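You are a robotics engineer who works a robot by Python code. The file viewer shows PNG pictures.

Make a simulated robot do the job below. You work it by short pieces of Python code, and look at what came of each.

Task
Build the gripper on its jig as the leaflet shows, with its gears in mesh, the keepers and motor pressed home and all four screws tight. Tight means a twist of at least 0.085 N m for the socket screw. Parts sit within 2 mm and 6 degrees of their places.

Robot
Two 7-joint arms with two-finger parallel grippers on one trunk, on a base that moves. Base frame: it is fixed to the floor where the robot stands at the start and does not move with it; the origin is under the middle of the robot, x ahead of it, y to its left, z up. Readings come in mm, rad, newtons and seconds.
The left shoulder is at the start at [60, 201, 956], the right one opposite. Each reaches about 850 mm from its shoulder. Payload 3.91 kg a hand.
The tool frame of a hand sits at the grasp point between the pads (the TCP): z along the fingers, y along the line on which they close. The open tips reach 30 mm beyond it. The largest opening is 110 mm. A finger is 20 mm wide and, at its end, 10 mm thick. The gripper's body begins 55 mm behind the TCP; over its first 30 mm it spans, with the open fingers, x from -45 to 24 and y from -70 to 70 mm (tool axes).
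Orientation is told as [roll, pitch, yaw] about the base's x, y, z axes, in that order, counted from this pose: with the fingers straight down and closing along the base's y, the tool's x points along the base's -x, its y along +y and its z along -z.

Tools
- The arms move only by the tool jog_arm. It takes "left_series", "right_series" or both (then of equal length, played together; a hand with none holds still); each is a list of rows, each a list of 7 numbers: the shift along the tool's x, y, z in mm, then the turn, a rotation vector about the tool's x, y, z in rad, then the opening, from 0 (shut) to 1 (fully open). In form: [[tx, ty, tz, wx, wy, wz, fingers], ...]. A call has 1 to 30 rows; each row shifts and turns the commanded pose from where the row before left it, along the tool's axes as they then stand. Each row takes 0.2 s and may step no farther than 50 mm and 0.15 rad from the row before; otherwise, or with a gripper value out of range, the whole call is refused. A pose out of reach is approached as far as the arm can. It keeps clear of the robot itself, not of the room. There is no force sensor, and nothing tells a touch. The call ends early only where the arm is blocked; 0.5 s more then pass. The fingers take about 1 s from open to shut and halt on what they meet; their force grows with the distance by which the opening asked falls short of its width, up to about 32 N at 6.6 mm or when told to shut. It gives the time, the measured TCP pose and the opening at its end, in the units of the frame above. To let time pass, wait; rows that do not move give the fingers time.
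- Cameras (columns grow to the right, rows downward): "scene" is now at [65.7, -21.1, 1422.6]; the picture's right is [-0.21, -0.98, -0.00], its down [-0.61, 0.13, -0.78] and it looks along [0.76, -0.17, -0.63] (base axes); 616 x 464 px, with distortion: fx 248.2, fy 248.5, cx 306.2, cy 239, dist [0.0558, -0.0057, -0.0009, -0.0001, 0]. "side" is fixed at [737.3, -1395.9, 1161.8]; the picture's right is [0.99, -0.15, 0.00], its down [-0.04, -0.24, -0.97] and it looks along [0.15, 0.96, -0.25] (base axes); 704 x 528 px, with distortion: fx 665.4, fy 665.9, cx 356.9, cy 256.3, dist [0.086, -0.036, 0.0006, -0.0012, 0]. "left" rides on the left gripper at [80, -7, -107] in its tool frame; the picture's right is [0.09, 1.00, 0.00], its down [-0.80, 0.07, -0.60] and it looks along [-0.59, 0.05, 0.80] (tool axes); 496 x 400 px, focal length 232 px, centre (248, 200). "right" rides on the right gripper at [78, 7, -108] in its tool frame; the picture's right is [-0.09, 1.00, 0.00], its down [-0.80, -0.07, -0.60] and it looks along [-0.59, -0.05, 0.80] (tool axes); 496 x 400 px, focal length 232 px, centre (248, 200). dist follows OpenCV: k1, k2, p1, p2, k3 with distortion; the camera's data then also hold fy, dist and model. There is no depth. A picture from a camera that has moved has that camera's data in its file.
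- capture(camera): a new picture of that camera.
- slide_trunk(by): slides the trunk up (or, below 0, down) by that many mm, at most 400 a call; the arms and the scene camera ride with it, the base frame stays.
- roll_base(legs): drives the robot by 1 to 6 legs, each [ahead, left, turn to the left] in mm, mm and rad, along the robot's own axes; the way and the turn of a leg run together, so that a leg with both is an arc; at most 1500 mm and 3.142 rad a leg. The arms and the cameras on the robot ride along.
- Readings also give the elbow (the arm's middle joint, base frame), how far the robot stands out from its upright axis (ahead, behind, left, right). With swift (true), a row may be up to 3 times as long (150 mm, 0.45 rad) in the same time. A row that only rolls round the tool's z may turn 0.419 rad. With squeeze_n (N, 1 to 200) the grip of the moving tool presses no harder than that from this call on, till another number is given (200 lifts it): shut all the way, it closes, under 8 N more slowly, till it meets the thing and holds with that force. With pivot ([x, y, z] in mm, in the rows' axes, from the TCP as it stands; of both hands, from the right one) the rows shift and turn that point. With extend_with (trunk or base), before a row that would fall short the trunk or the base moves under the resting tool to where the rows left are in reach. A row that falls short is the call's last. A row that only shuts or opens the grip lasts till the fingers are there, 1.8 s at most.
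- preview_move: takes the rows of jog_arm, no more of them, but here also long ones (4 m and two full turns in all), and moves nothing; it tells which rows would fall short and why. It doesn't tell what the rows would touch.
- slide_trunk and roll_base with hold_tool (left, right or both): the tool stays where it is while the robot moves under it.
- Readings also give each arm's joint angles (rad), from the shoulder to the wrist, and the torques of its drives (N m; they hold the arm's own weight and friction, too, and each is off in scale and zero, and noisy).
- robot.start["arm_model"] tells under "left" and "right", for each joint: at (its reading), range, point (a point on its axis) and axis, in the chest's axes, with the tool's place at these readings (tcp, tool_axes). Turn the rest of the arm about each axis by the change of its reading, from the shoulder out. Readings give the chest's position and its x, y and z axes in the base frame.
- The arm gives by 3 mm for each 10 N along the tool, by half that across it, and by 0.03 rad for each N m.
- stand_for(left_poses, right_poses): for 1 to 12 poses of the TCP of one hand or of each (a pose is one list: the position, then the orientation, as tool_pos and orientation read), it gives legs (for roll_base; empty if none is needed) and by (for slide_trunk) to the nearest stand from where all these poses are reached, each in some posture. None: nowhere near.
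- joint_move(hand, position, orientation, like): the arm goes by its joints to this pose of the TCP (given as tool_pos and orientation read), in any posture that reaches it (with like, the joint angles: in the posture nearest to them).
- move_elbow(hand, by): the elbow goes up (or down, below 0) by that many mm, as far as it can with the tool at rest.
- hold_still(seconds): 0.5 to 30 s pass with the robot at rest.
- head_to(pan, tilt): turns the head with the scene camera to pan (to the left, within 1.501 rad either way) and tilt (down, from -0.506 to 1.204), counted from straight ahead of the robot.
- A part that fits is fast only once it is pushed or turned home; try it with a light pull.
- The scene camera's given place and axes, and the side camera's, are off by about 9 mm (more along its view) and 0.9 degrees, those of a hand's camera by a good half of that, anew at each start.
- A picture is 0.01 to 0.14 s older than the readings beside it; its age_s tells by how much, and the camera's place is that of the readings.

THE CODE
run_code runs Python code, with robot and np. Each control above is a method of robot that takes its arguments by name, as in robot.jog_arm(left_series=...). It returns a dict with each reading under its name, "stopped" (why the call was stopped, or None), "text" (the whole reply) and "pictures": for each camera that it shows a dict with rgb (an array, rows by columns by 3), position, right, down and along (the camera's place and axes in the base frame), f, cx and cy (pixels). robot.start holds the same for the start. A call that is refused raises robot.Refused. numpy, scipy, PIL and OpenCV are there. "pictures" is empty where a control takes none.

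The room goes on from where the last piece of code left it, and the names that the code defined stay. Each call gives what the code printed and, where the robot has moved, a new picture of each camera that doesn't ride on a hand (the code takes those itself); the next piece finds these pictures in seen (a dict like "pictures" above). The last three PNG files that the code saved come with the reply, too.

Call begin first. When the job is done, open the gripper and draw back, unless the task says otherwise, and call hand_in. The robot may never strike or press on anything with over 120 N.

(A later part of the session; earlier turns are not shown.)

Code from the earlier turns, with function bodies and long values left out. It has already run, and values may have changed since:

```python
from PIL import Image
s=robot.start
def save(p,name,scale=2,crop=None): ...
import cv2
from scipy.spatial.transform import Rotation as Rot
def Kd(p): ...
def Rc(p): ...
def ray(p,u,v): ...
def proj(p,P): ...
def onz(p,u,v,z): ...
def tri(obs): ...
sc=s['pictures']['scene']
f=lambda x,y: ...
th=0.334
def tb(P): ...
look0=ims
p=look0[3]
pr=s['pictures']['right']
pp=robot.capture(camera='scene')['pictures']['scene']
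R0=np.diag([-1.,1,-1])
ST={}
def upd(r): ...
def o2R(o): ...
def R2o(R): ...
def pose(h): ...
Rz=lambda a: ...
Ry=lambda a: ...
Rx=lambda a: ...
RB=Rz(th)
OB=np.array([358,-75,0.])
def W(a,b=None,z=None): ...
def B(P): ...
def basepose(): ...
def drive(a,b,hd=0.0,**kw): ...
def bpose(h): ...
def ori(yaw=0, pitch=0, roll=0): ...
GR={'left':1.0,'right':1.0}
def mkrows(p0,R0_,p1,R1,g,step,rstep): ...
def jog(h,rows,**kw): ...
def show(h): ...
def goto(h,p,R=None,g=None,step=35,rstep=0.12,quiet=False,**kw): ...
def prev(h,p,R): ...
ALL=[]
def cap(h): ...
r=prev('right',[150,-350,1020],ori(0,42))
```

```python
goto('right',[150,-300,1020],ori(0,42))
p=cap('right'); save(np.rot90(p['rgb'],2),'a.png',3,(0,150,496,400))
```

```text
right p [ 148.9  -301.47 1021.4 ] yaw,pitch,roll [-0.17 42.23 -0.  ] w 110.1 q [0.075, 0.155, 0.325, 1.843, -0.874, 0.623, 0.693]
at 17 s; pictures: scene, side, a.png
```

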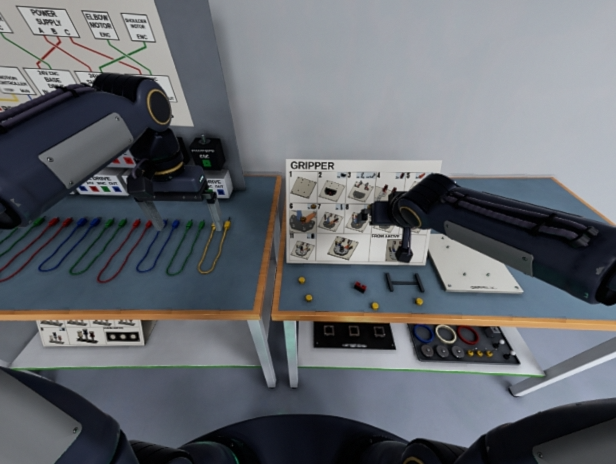

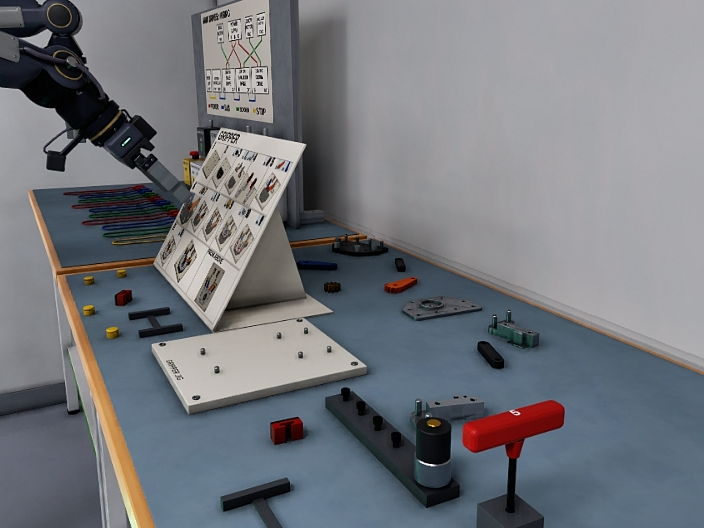

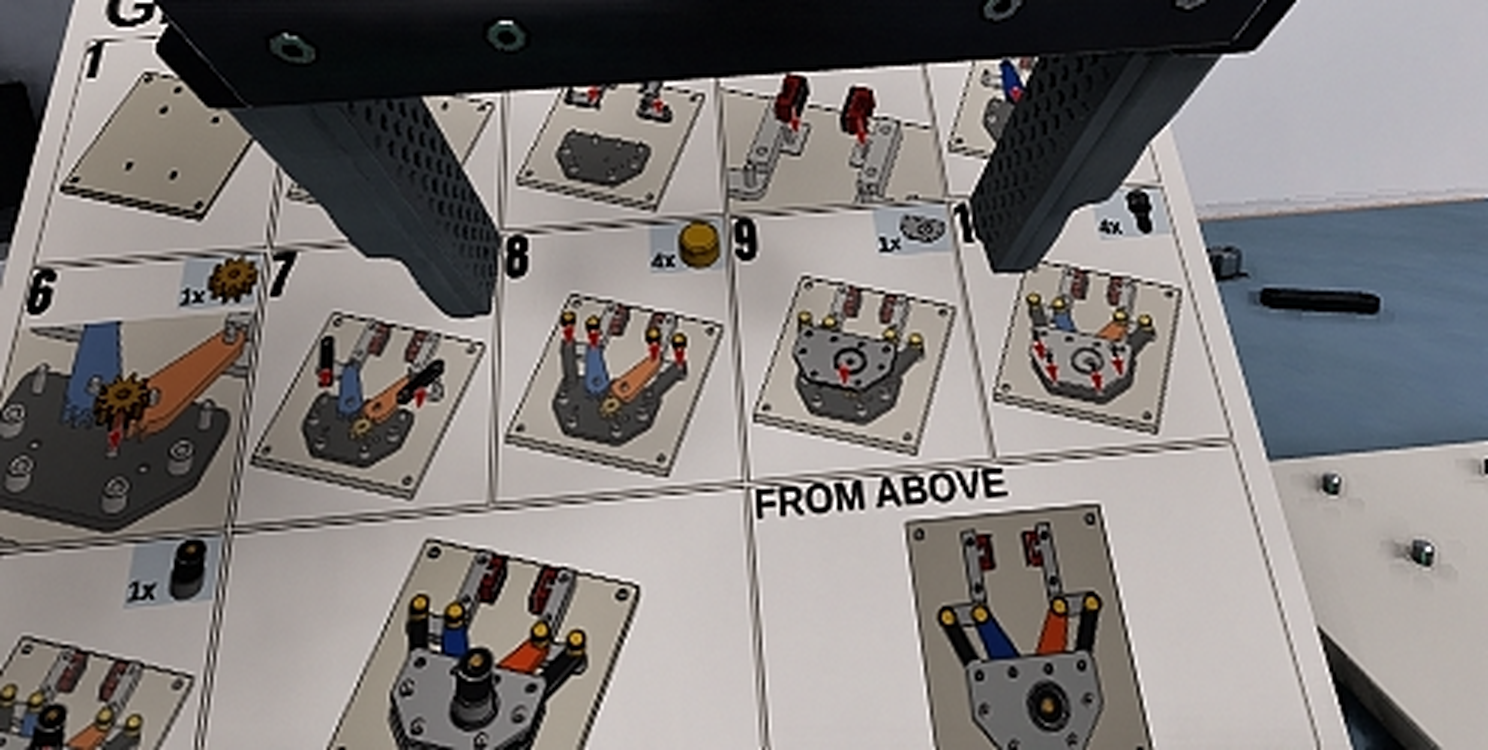

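```python
LO=np.array([171,-32,815.]); LU=np.array([0,-1,0.]); LV=np.array([0.494,0,0.8695]); LN=np.array([-0.8695,0,0.494])
def rect(p,O,U,V,u0,u1,v0,v1,res):
    us=np.arange(u0,u1,1/res); vs=np.arange(v1,v0,-1/res)
    uu,vv=np.meshgrid(us,vs); P=O+uu[...,None]*U+vv[...,None]*V
    X=(P.reshape(-1,3)-p['position'])@Rc(p)
    K,d=Kd(p)
    x=X[:,0]/X[:,2];y=X[:,1]/X[:,2]
    if np.any(d):
        r2=x*x+y*y; k=1+d[0]*r2+d[1]*r2*r2
        x,y=x*k+2*d[2]*x*y+d[3]*(r2+2*x*x), y*k+d[2]*(r2+2*y*y)+2*d[3]*x*y
    mx=(K[0,0]*x+K[0,2]).reshape(uu.shape).astype(np.float32);my=(K[1,1]*y+K[1,2]).reshape(uu.shape).astype(np.float32)
    return cv2.remap(p['rgb'],mx,my,cv2.INTER_CUBIC)
leaf={}
for i,u in enumerate([370,290,210,130]):
    goto('right',LO+u*LU+255*LV+60*LN,ori(0,58))
    leaf[(0,u)]=cap('right')
for n,us in zip('ab',[(130,210),(290,370)]):
    Image.fromarray(np.hstack([rect(leaf[(0,u)],LO,LU,LV,u-50,u+50,165,280,8) for u in us])).save(n+'.png')
```

```text
right p [ 245.55 -399.37 1066.  ] yaw,pitch,roll [-0.34 57.7   0.52] w 110.1 q [0.3, 0.269, 0.305, 1.585, -0.738, 0.328, 0.344]
right p [ 244.13 -321.71 1066.4 ] yaw,pitch,roll [ 0.57 58.27 -0.63] w 110.1 q [-0.007, 0.29, 0.161, 1.642, -1.131, 0.387, 0.84]
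right p [ 244.82 -241.61 1066.  ] yaw,pitch,roll [-0.23 57.7   0.34] w 110.1 q [-0.213, 0.372, 0.136, 1.616, -1.285, 0.524, 1.094]
right p [ 246.91 -163.9  1067.5 ] yaw,pitch,roll [-0.23 58.04  0.34] w 110.1 q [-0.379, 0.483, 0.136, 1.548, -1.372, 0.654, 1.26]
at 23 s; pictures: scene, side, a.png, b.png
```

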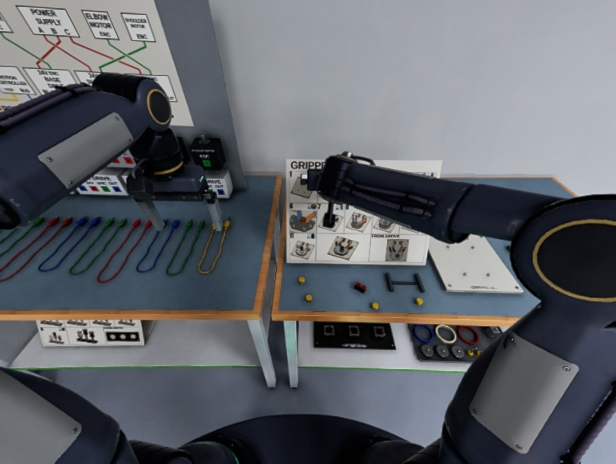

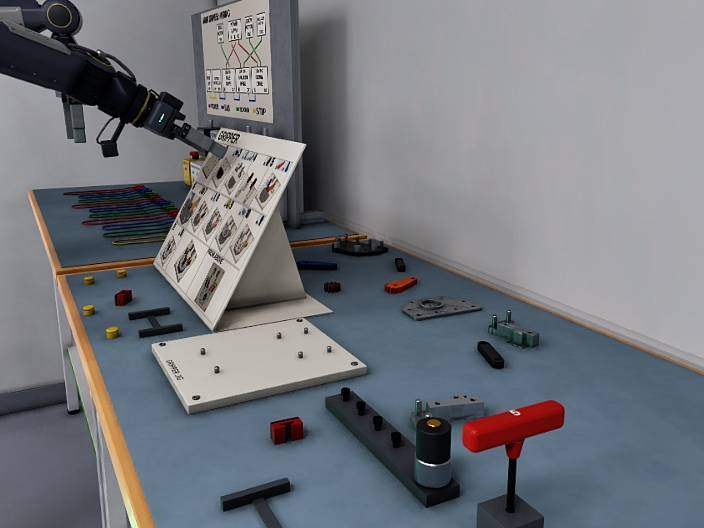

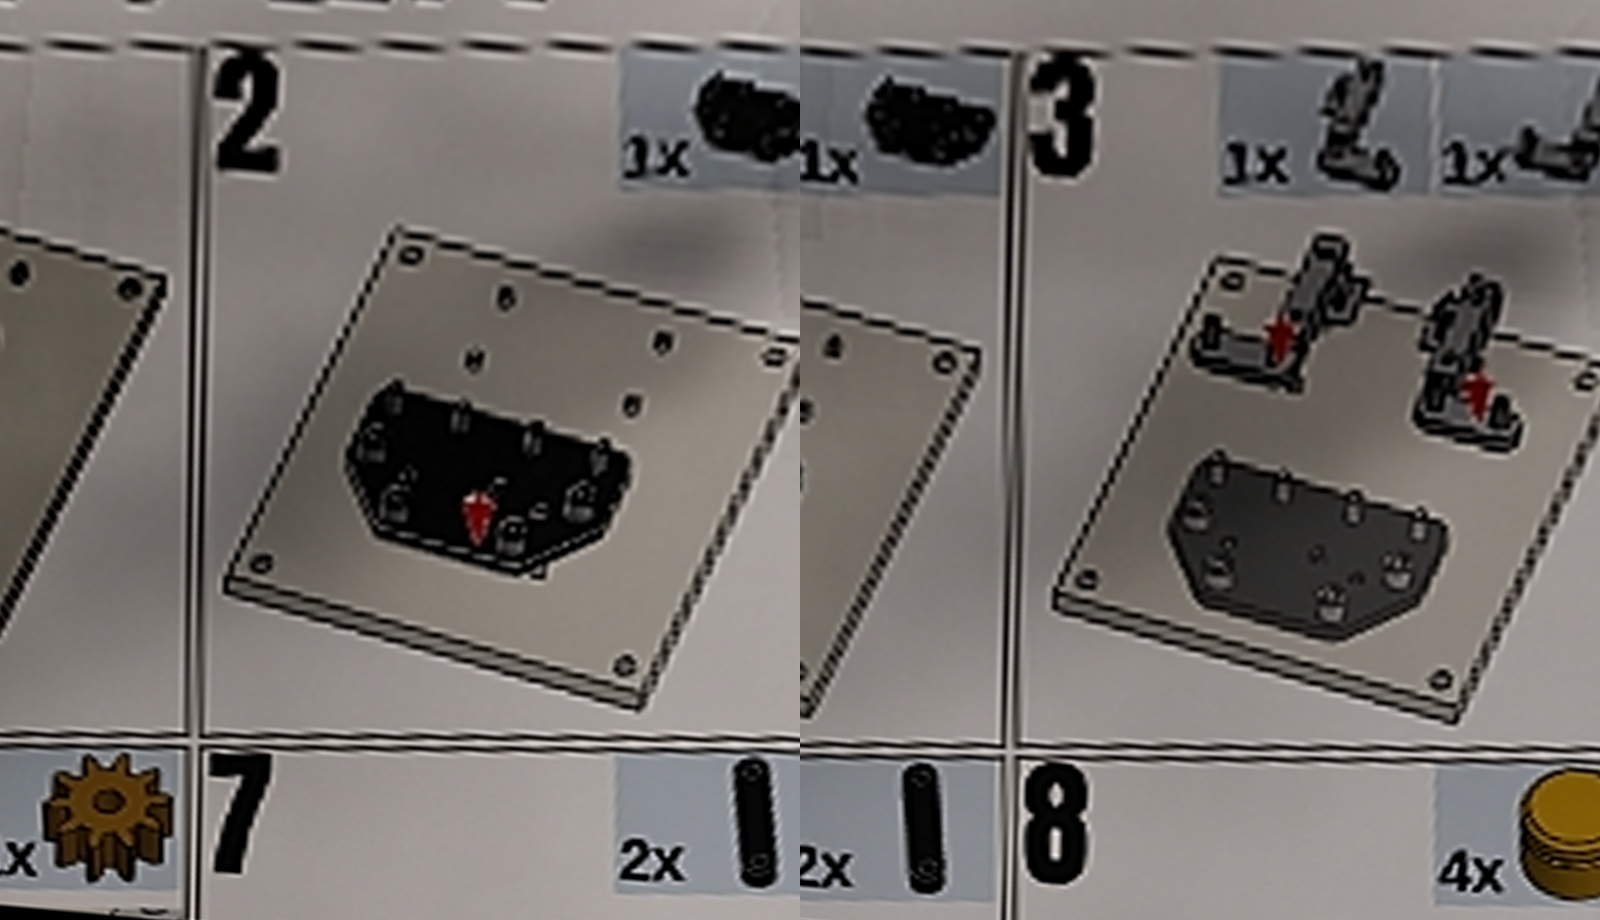

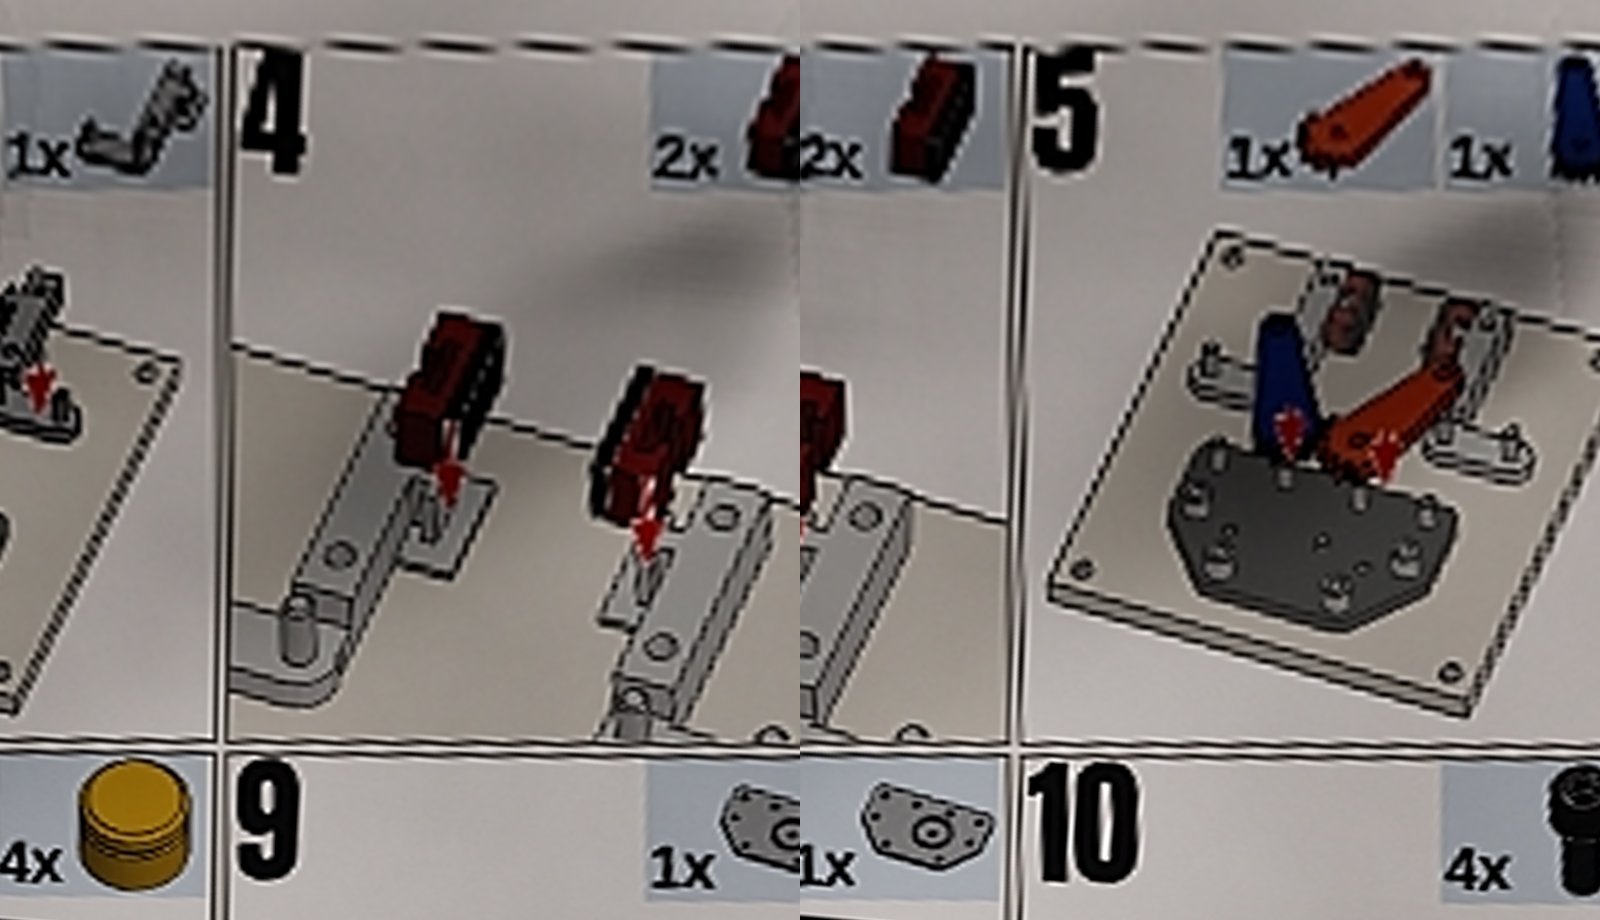

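```python
for i,u in enumerate([65,145,227,307,388]):
    goto('right',LO+u*LU+170*LV+55*LN,ori(0,55),quiet=True)
    leaf[(1,u)]=cap('right')
show('right')
for n,us in zip('abc',[(65,145),(227,307),(388,)]):
    Image.fromarray(np.hstack([rect(leaf[(1,u)],LO,LU,LV,u-45,u+45,95,190,9) for u in us])).save(n+'.png')
```

```text
right p [ 208.03 -420.85  987.3 ] yaw,pitch,roll [-0.17 54.89  0.23] w 110.1 q [0.405, 0.255, 0.269, 1.801, -0.916, 0.143, 0.487]
at 30 s; pictures: scene, side, a.png, b.png, c.png
```

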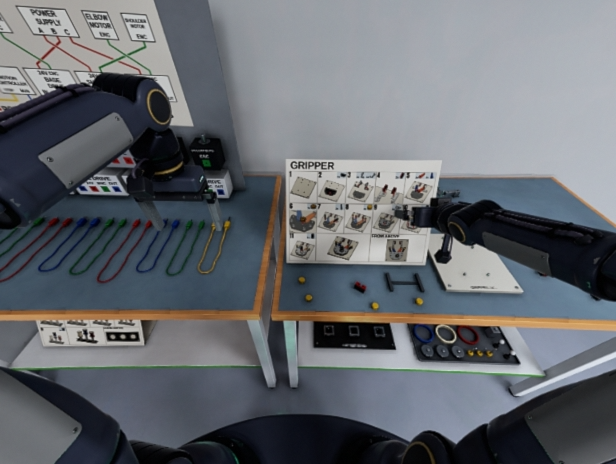

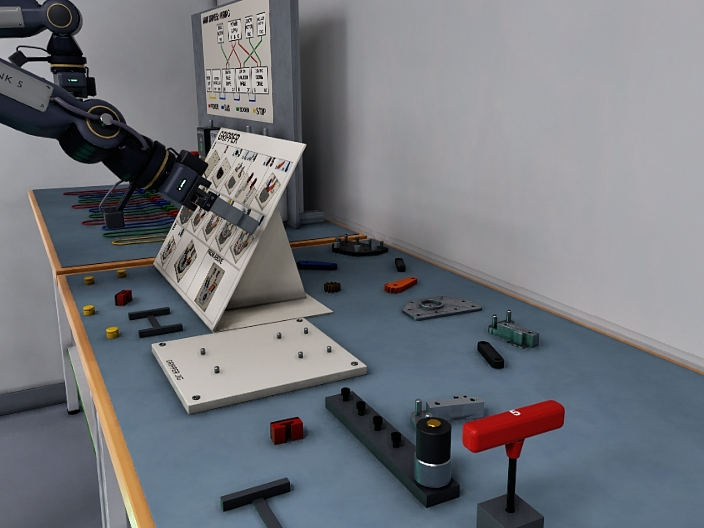

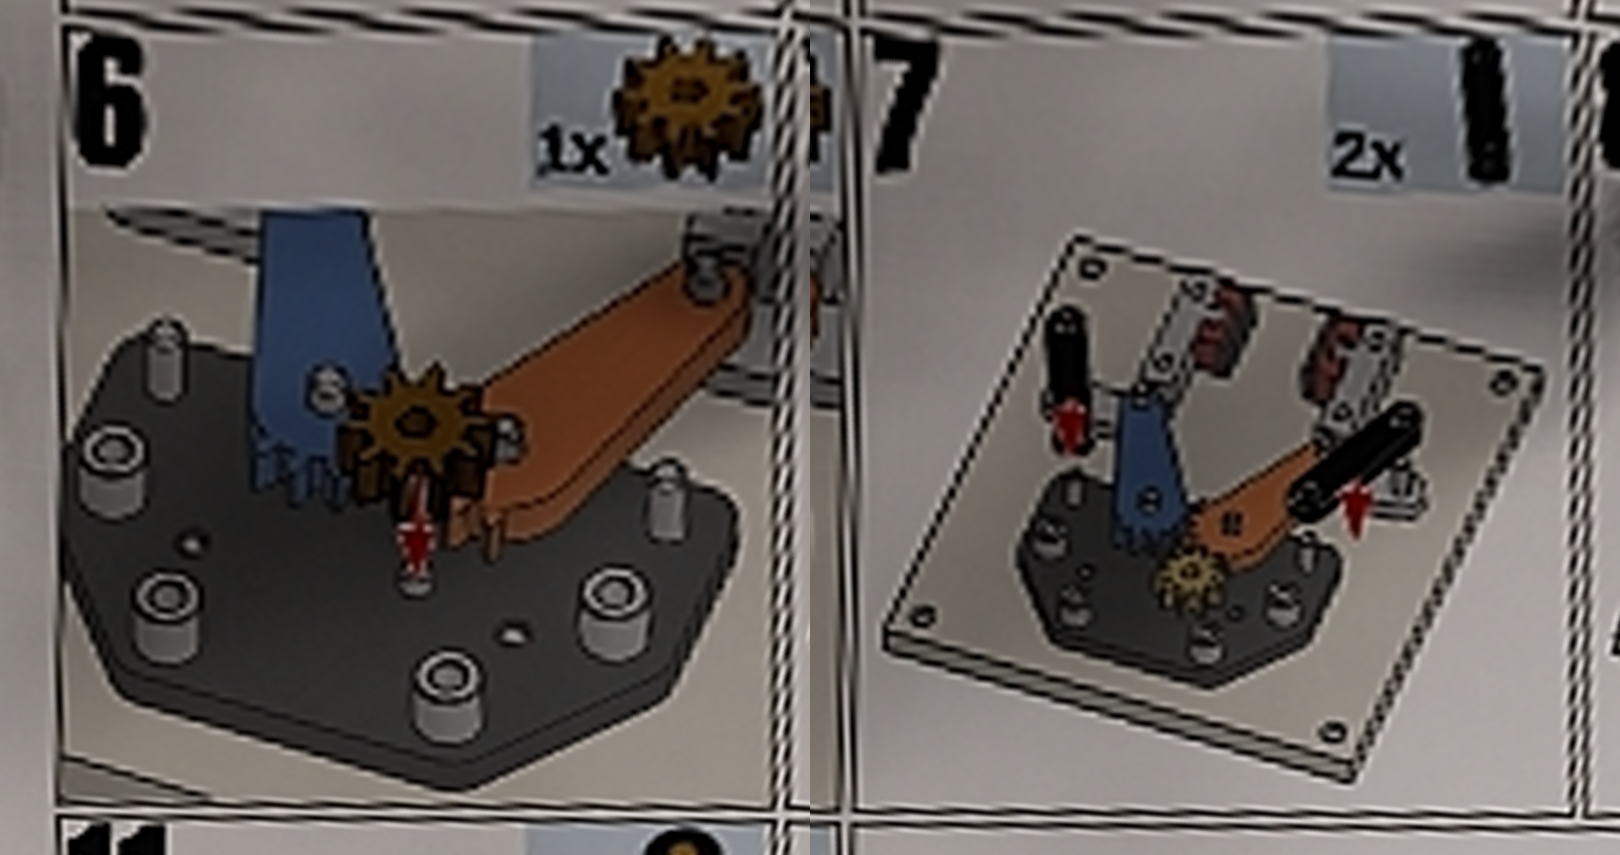

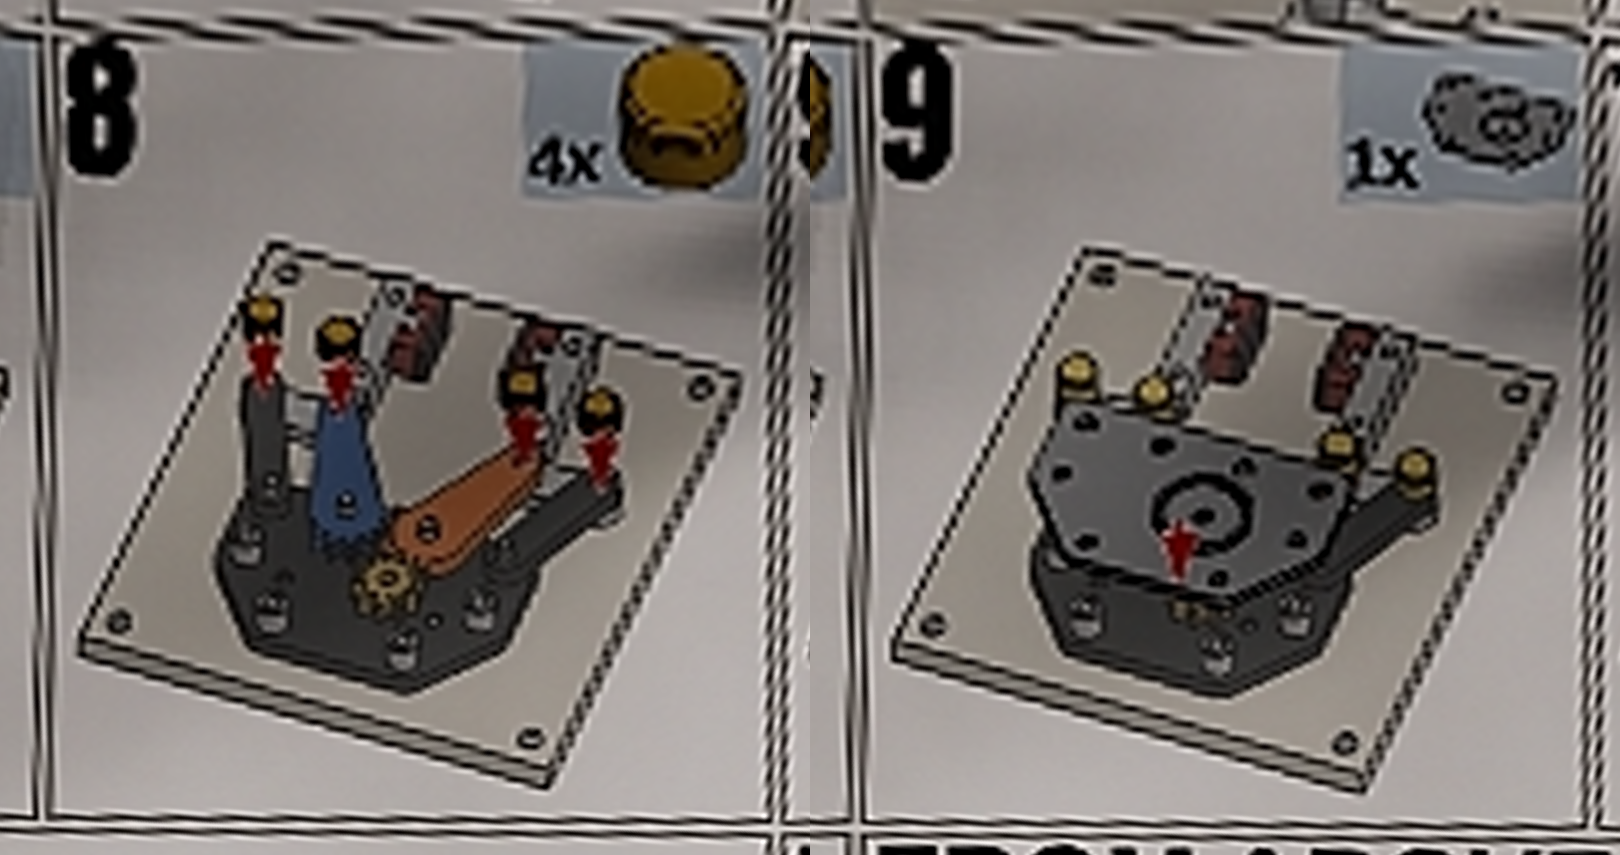

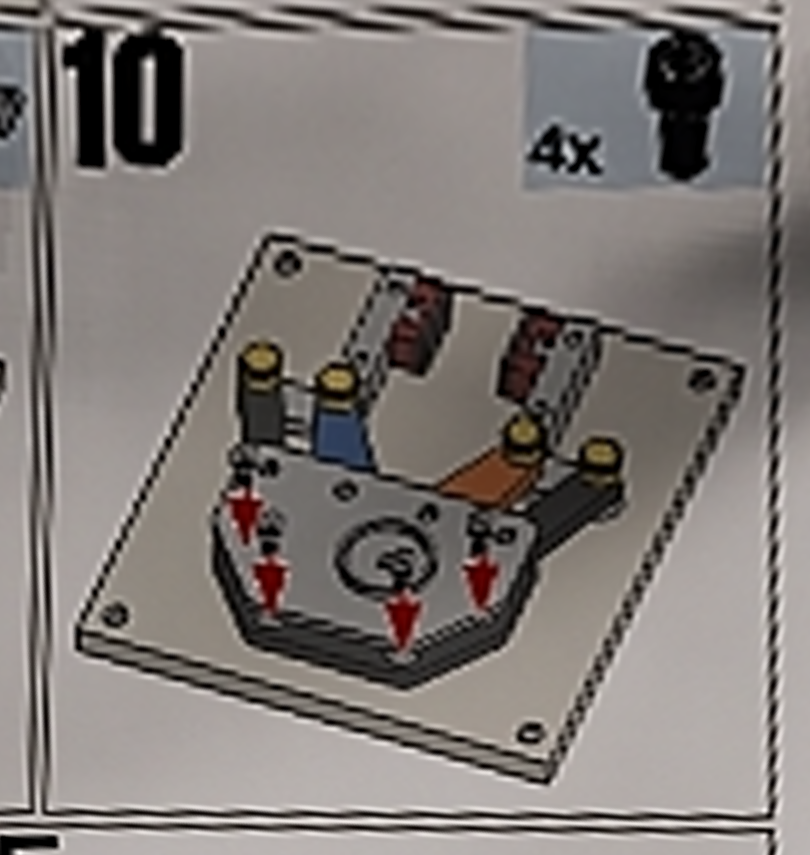

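```python
for i,u in enumerate([345,185,65]):
    goto('right',LO+u*LU+85*LV+55*LN,ori(0,45),quiet=True)
    leaf[(2,u)]=cap('right')
show('right')
for n,us in zip('abc',[(65,),(185,),(345,)]):
    Image.fromarray(np.hstack([rect(leaf[(2,u)],LO,LU,LV,u-50,u+50,0,103,11) for u in us])).save(n+'.png')
```

```text
right p [165.87 -98.52 915.8 ] yaw,pitch,roll [ 0.34 45.38 -0.17] w 110.1 q [-0.548, 0.646, 0.051, 1.803, -1.478, 0.667, 1.663]
at 34 s; pictures: scene, side, a.png, b.png, c.png
```

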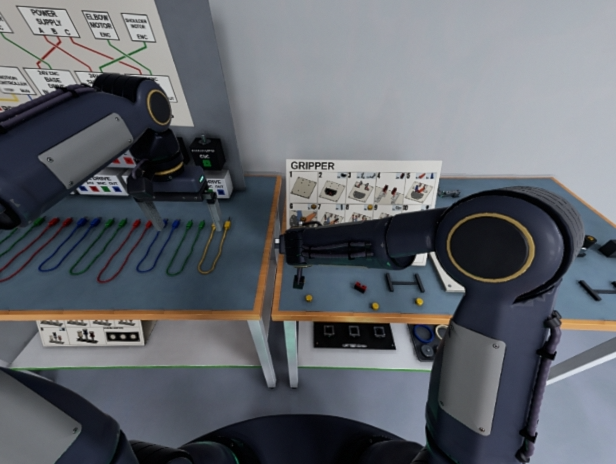

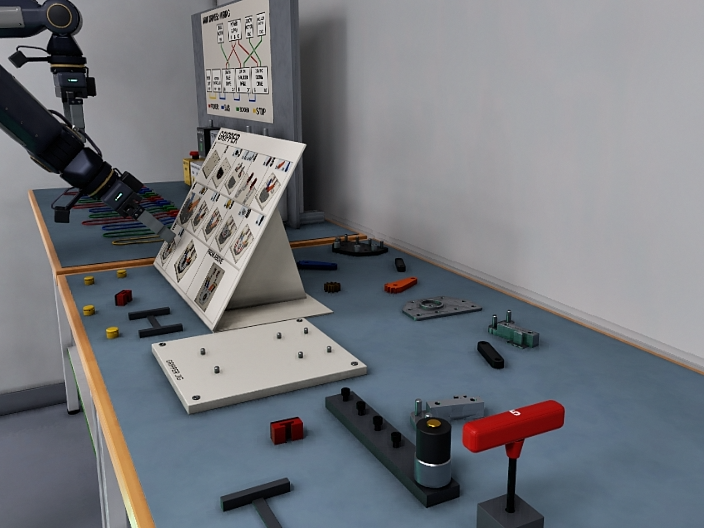

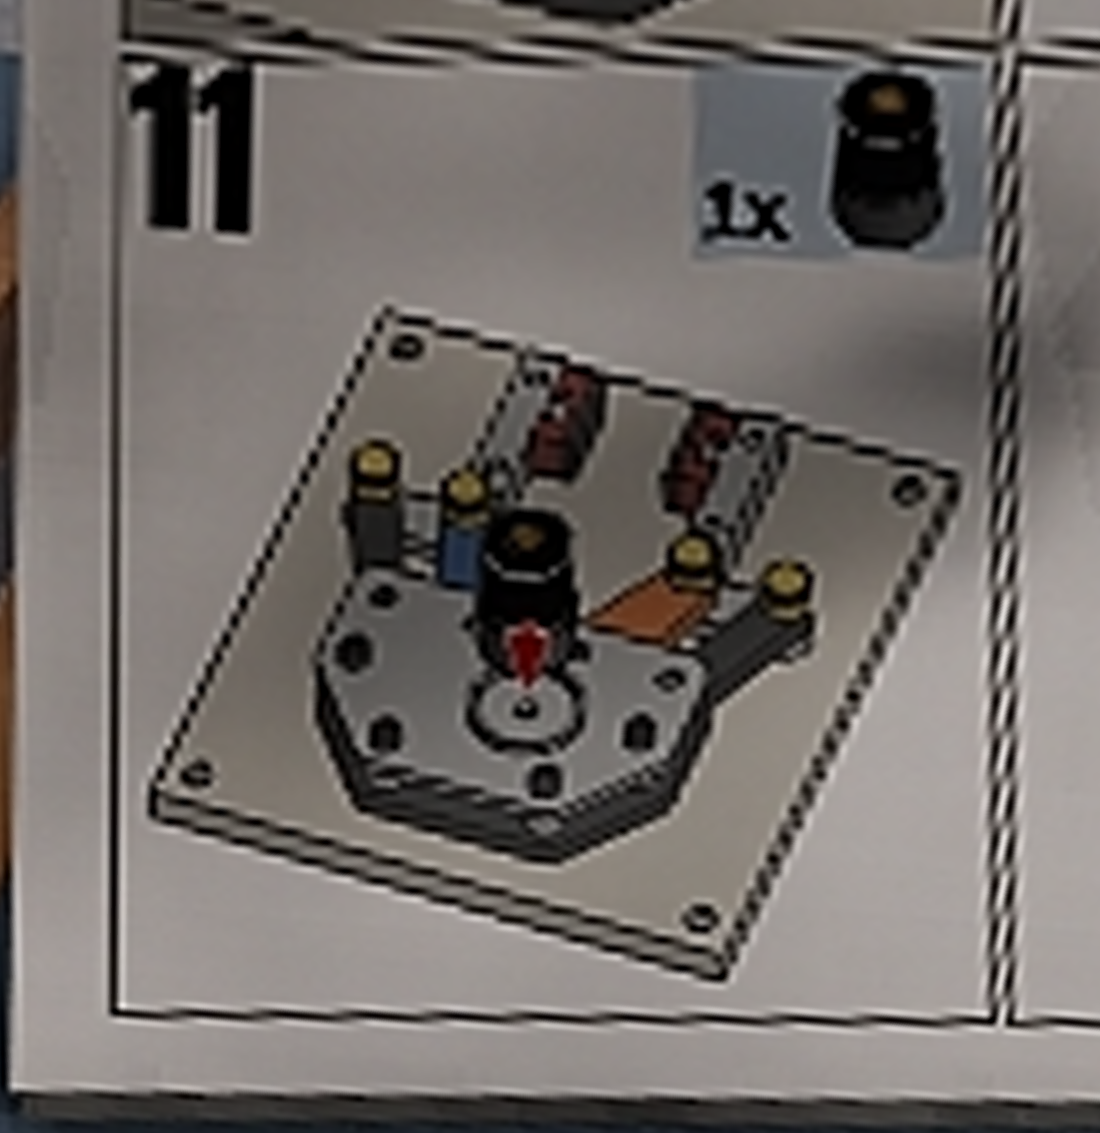

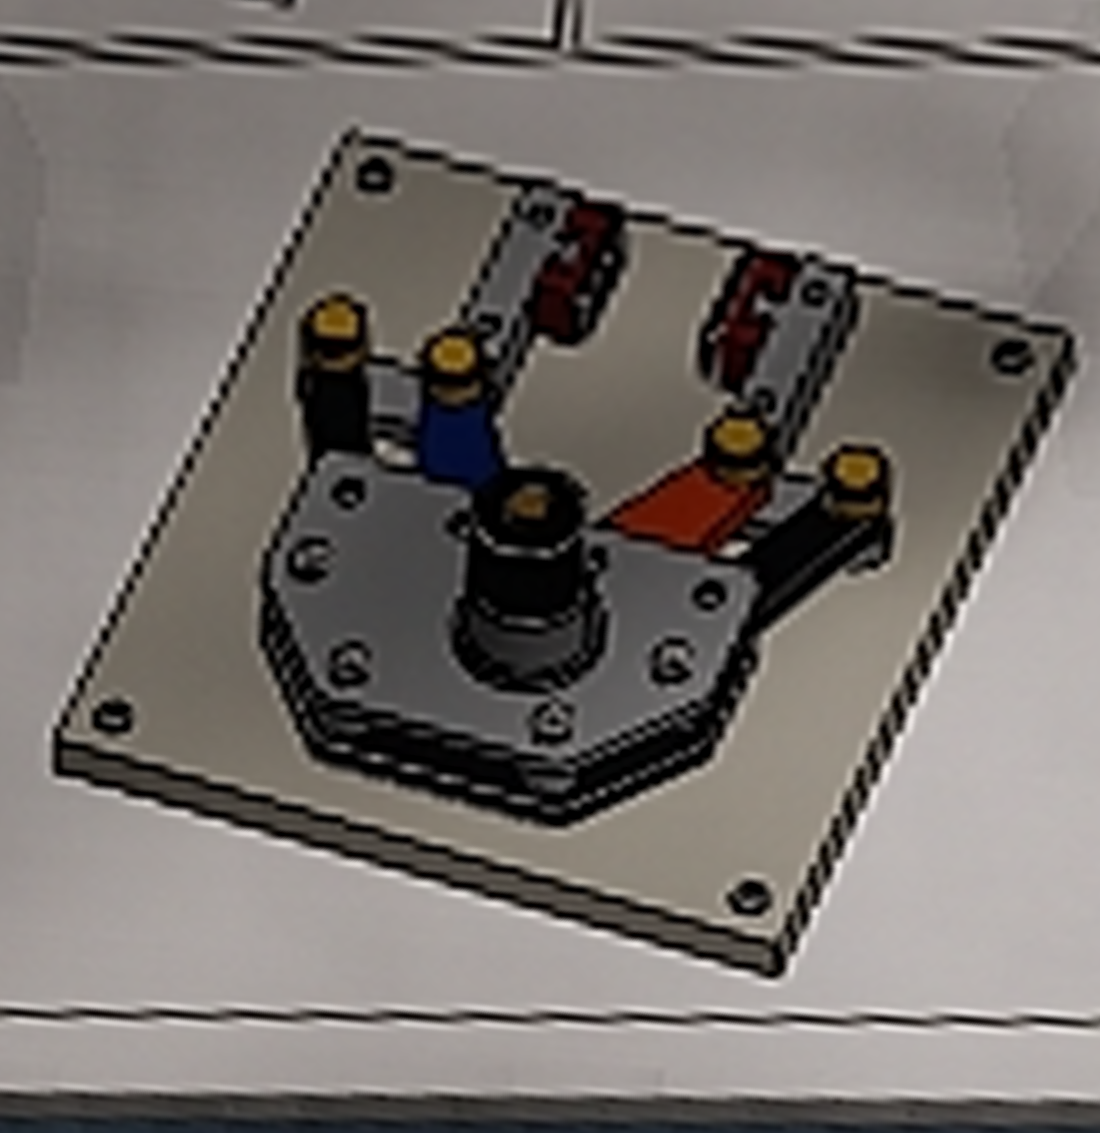

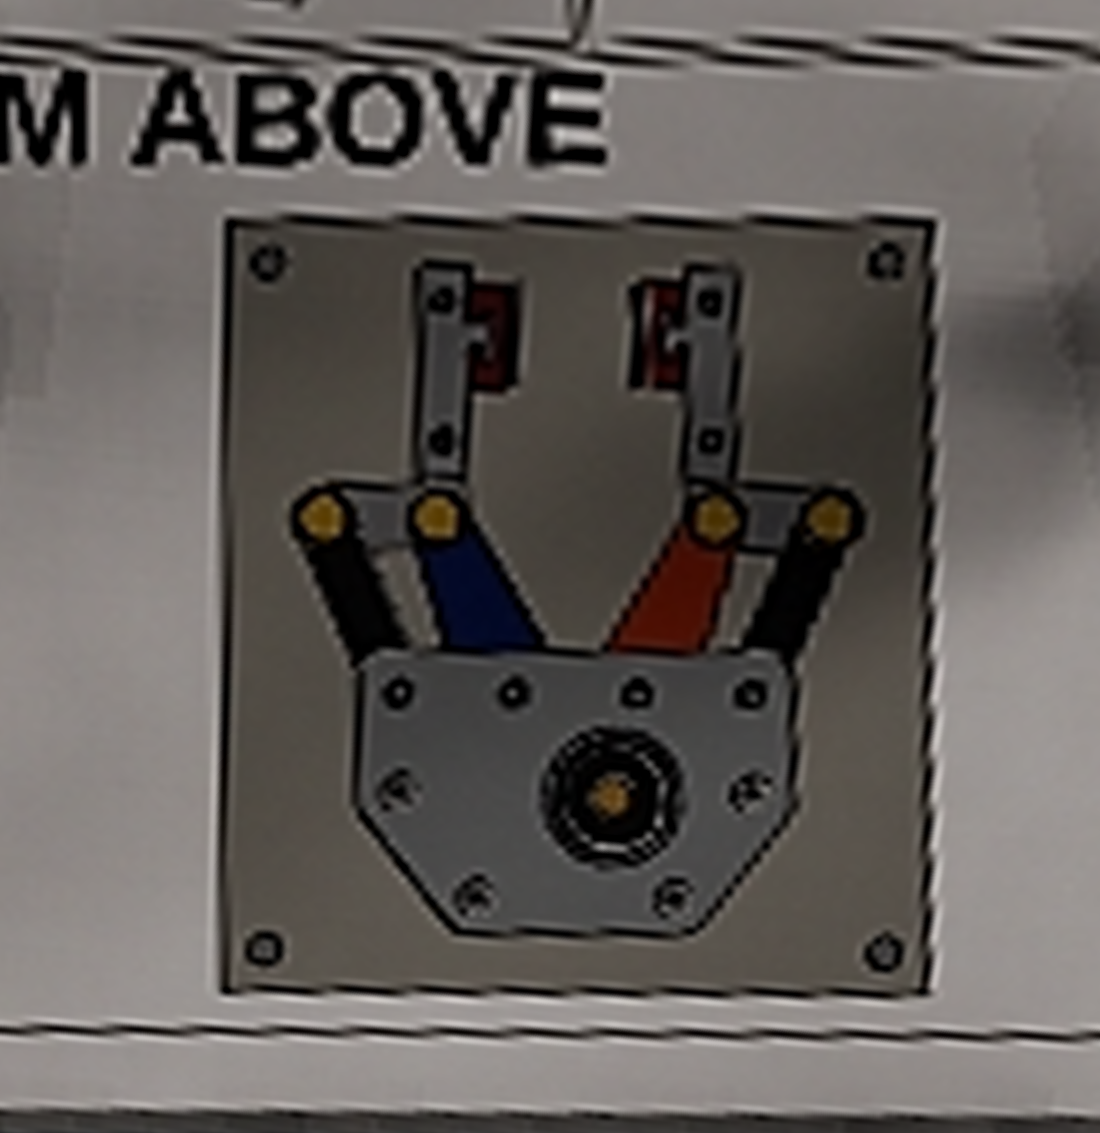

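```python
goto('right',[60,-150,980],ori(0,30))
goto('right',[40,-330,1060],ori(0,0))
def wp(p,R): return [*map(float,W(p)),*map(float,R2o(RB@R))]
def stand(h,L):
    r=robot.stand_for(**{h+'_poses':[wp(p,R) for p,R in L]})
    return r
for h in('right','left'):
  for pit in (0,20,40):
    try:
        r=stand(h,[([610,-88,838],ori(0,pit))]); print(h,pit,r['text'][:300])
    except Exception as e: print(e)
```

```text
right p [  60.22 -149.5   979.7 ] yaw,pitch,roll [ 0.17 29.91  0.23] w 110.1 q [-0.45, 0.283, 0.236, 1.932, -0.871, 0.894, 1.131]
right p [  38.6  -329.25 1061.  ] yaw,pitch,roll [-0.34  0.11 -0.23] w 110.1 q [-0.103, 0.152, 0.127, 1.522, -0.363, 1.552, 0.262]
right 0 legs: None
by: None
right 20 legs: None
by: None
right 40 legs: [[75.0, 0.0, 0.0], [0.0, 0.0, 1.047]]
by: -100.0
left 0 legs: None
by: None
left 20 legs: None
by: None
left 40 legs: [[75.0, 0.0, 0.0], [0.0, 0.0, -1.047]]
by: -100.0
at 38 s; pictures: scene, side
```

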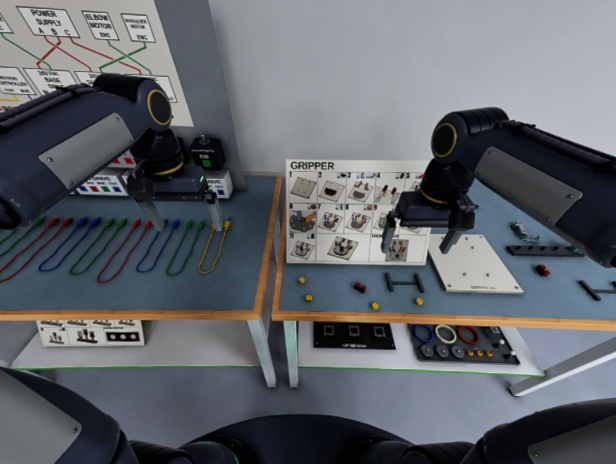

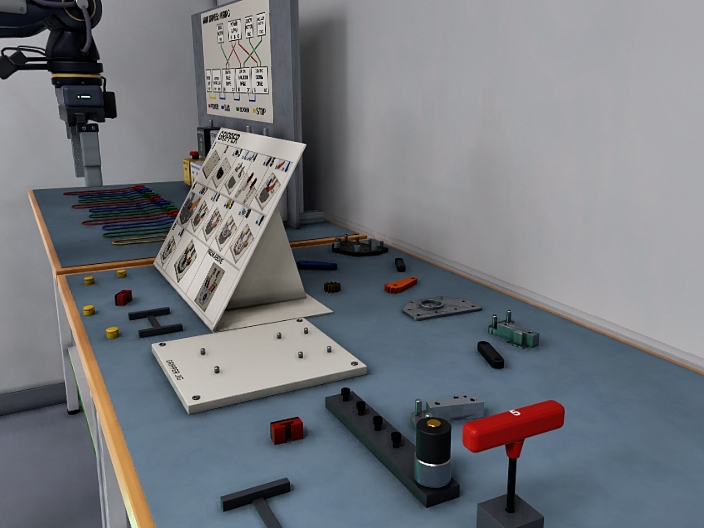

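```python
AM=s['arm_model']
def fkc(h,q):
    m=AM[h]; T=np.eye(4); pts=[]; axs=[]
    for i in range(7):
        a=np.array(m['axis'][i]);a=a/np.linalg.norm(a);c=np.array(m['point'][i])
        pts.append(T[:3,:3]@c+T[:3,3]); axs.append(T[:3,:3]@a)
        R=Rot.from_rotvec(a*(q[i]-m['at'][i])).as_matrix()
        D=np.eye(4);D[:3,:3]=R;D[:3,3]=c-R@c;T=T@D
    Rt=np.array(m['tool_axes']).T; u,_,vt=np.linalg.svd(Rt);Rt=u@vt
    return T[:3,:3]@np.array(m['tcp'])+T[:3,3],T[:3,:3]@Rt,np.array(pts),np.array(axs)
def chest():
    return B(ST['chest position']), RB.T@np.array(ST['chest axes']).T
def fk(h,q,ch=None):
    c,C=ch if ch is not None else chest()
    p,R,pts,axs=fkc(h,q); return C@p+c,C@R,pts@C.T+c,axs@C.T
for h in('left','right'):
    p,R,pts,axs=fk(h,ST[h+'_joint angles']); p1,R1=bpose(h)
    print(h,p-p1,Rot.from_matrix(R.T@R1).as_rotvec()); print(pts)
    print(np.linalg.norm(pts[3]-pts[1]),np.linalg.norm(pts[5]-pts[3]),np.linalg.norm(p-pts[5]))
    qs=np.linspace(0.035,1.0,20); q=np.array(ST[h+'_joint angles'])
    d=[]
    for x in qs:
        q[3]=x; _,_,pts,_=fk(h,q); d.append(np.linalg.norm(pts[5]-pts[1]))
    print(np.round(d))
for p in ALL[-3:]:
    print((p['position']-p['tp'])@p['tR'], (Rc(p).T@p['tR']).ravel())
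```

```text
left [-1.555  2.386  0.139] [-0.     0.001 -0.   ]
[[-317.701   51.573  805.112]
 [-317.912  106.772  956.212]
 [-291.281  135.788 1049.67 ]
 [-229.31   203.359 1267.771]
 [-131.799  182.814 1274.445]
 [  75.338  139.269 1288.639]
 [  75.223  139.357 1218.639]]
338.0066891375886 312.0158761573282 205.00066743686355
[650. 649. 649. 647. 645. 643. 641. 638. 634. 630. 626. 622. 617. 611. 605. 599. 593. 586. 578. 571.]
right [-1.047  2.144  0.52 ] [ 0.001 -0.    -0.   ]
[[-316.382 -240.939  805.212]
 [-316.108 -296.044  956.413]
 [-300.616 -328.793 1051.072]
 [-264.614 -405.273 1272.129]
 [-168.077 -380.086 1270.336]
 [  37.22  -326.546 1266.519]
 [  37.368 -326.71  1196.519]]
338.0230313416216 311.98275521526983 205.00060133774699
[650. 649. 648. 647. 645. 643. 641. 638. 634. 630. 626. 622. 617. 611. 605. 599. 593. 586. 578. 571.]
[  77.099    6.758 -109.502] [-0.087  0.996 -0.001 -0.801 -0.071 -0.594 -0.592 -0.051  0.804]
[  76.729    8.133 -106.76 ] [-0.087  0.996  0.001 -0.801 -0.07  -0.595 -0.592 -0.053  0.804]
[  78.065    8.575 -109.168] [-0.089  0.996 -0.001 -0.802 -0.072 -0.592 -0.59  -0.052  0.806]
at 38 s; pictures: none, as the robot has not moved
```

```python
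def camrel(p): return (p['position']-p['tp'])@p['tR'], Rot.from_matrix(p['tR'].T@Rc(p)).as_rotvec()
for i in range(3):
    upd(robot.hold_still(seconds=0.5)); p=cap('right'); print(p['tp'],p['position'],*camrel(p),ST['chest position'],ST['robot x, y, heading'])
for i in range(6):
    jog('right',[[0,0,1.0,0,0,0,1]]); p=cap('right'); print(round(ST['time_s'],1),p['tp'],p['position'],*camrel(p),ST['right_orientation'],ST['chest position'])
    upd(robot.hold_still(seconds=0.5)); p=cap('right'); print('   ',p['tp'],p['position'],*camrel(p),ST['right_orientation'],ST['chest position'])
```

```text
[  38.725 -329.186 1060.8  ] [ -39.3   -321.905 1168.3  ] [  77.96     6.382 -107.604] [-0.482 -0.524  1.595] [34.4, -288.2, 956.1] [31.7, -289.8, 0.339]
[  38.725 -329.186 1060.8  ] [ -39.3   -321.905 1168.2  ] [  77.852    6.382 -107.582] [-0.481 -0.523  1.595] [34.4, -288.2, 956.1] [31.7, -289.8, 0.339]
[  38.725 -329.186 1060.9  ] [ -39.3   -321.905 1168.3  ] [  77.852    6.382 -107.582] [-0.481 -0.524  1.595] [34.3, -288.2, 956.1] [31.7, -289.8, 0.339]
39.6 [  38.655 -329.691 1060.2  ] [ -38.947 -321.499 1168.8  ] [  77.433    7.292 -108.785] [-0.48  -0.524  1.596] [-0.004, -0.002, 0.328] [34.3, -288.2, 956.1]
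    [  38.622 -329.786 1060.1  ] [ -38.853 -321.531 1168.7  ] [  77.415    7.355 -108.708] [-0.481 -0.525  1.596] [-0.004, -0.001, 0.328] [34.3, -288.2, 956.1]
40.5 [  38.387 -328.328 1059.1  ] [ -39.177 -322.16  1167.6  ] [  77.383    5.268 -108.677] [-0.482 -0.526  1.596] [-0.004, -0.002, 0.328] [34.3, -288.2, 956.1]
    [  38.449 -328.455 1059.   ] [ -39.177 -322.16  1167.5  ] [  77.554    5.395 -108.6  ] [-0.483 -0.527  1.596] [-0.004, -0.001, 0.328] [34.3, -288.2, 956.1]
41.7 [  39.662 -330.146 1058.1  ] [ -40.151 -321.61  1166.4  ] [  79.645    7.623 -108.491] [-0.483 -0.526  1.596] [-0.004, -0.002, 0.328] [34.3, -288.2, 956.1]
    [  39.662 -330.146 1058.   ] [ -40.151 -321.61  1166.3  ] [  79.754    7.624 -108.411] [-0.484 -0.526  1.596] [-0.004, -0.001, 0.328] [34.3, -288.2, 956.1]
42.8 [  39.131 -329.539 1056.3  ] [ -38.595 -321.092 1164.8  ] [  77.558    7.546 -108.686] [-0.482 -0.524  1.596] [-0.004, -0.002, 0.328] [34.3, -288.2, 956.1]
    [  39.099 -329.634 1056.2  ] [ -38.595 -321.092 1164.7  ] [  77.526    7.641 -108.687] [-0.482 -0.524  1.596] [-0.004, -0.002, 0.328] [34.3, -288.2, 956.1]
43.7 [  39.378 -330.048 1057.6  ] [ -39.871 -322.025 1164.4  ] [  79.082    7.12  -106.988] [-0.482 -0.525  1.597] [-0.004, -0.002, 0.328] [34.3, -288.2, 956.1]
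    [  39.345 -330.143 1057.5  ] [ -39.871 -322.025 1164.3  ] [  79.05     7.214 -106.988] [-0.482 -0.525  1.597] [-0.004, -0.002, 0.328] [34.3, -288.2, 956.1]
44.8 [  39.826 -329.674 1055.8  ] [ -38.886 -321.626 1162.2  ] [  78.545    7.15  -106.587] [-0.482 -0.525  1.595] [-0.004, -0.002, 0.328] [34.4, -288.2, 956.1]
    [  39.793 -329.769 1055.8  ] [ -38.951 -321.815 1162.2  ] [  78.577    7.055 -106.586] [-0.482 -0.525  1.595] [-0.004, -0.002, 0.328] [34.3, -288.2, 956.1]
at 45 s; pictures: scene, side
```

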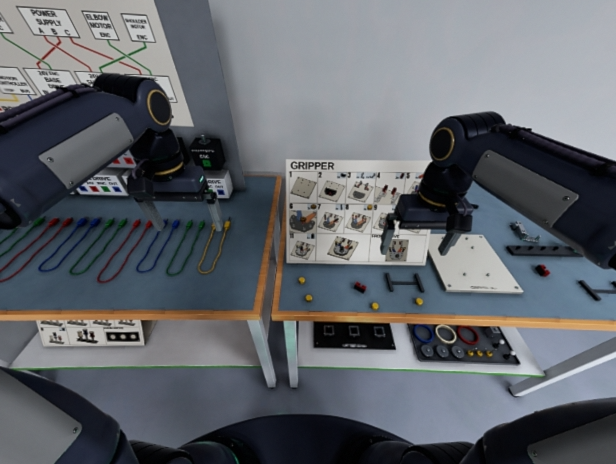

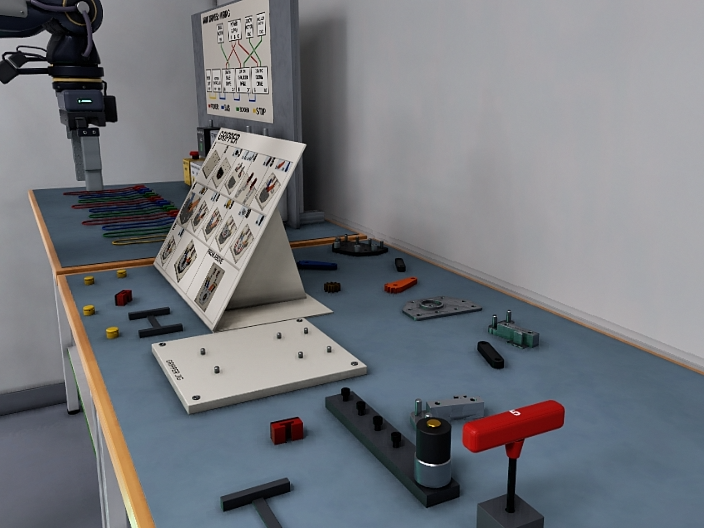

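```python
goto('right',[-70,-400,1000],ori(0,-10))
pa=cap('right')
goto('right',[-90,-520,930],ori(20,-10))
pb=cap('right')
save(pa,'a.png',3,(0,0,496,260));save(pb,'b.png',3,(0,0,496,260))
print(ST['stands out'],basepose())
```

```text
right p [ -70.01 -399.42  999.5 ] yaw,pitch,roll [ 0.   -9.97  0.34] w 110.1 q [0.045, -0.07, -0.002, 1.871, -0.347, 1.511, 0.04]
right p [ -92.51 -522.23  930.7 ] yaw,pitch,roll [ 20.11 -10.14  -0.23] w 110.1 q [0.241, -0.017, -0.25, 1.915, -0.475, 1.234, -0.651]
[500.0, 287.0, 366.0, 495.0] [-378.685  -95.961    0.005]
at 48 s; pictures: scene, side, a.png, b.png
```

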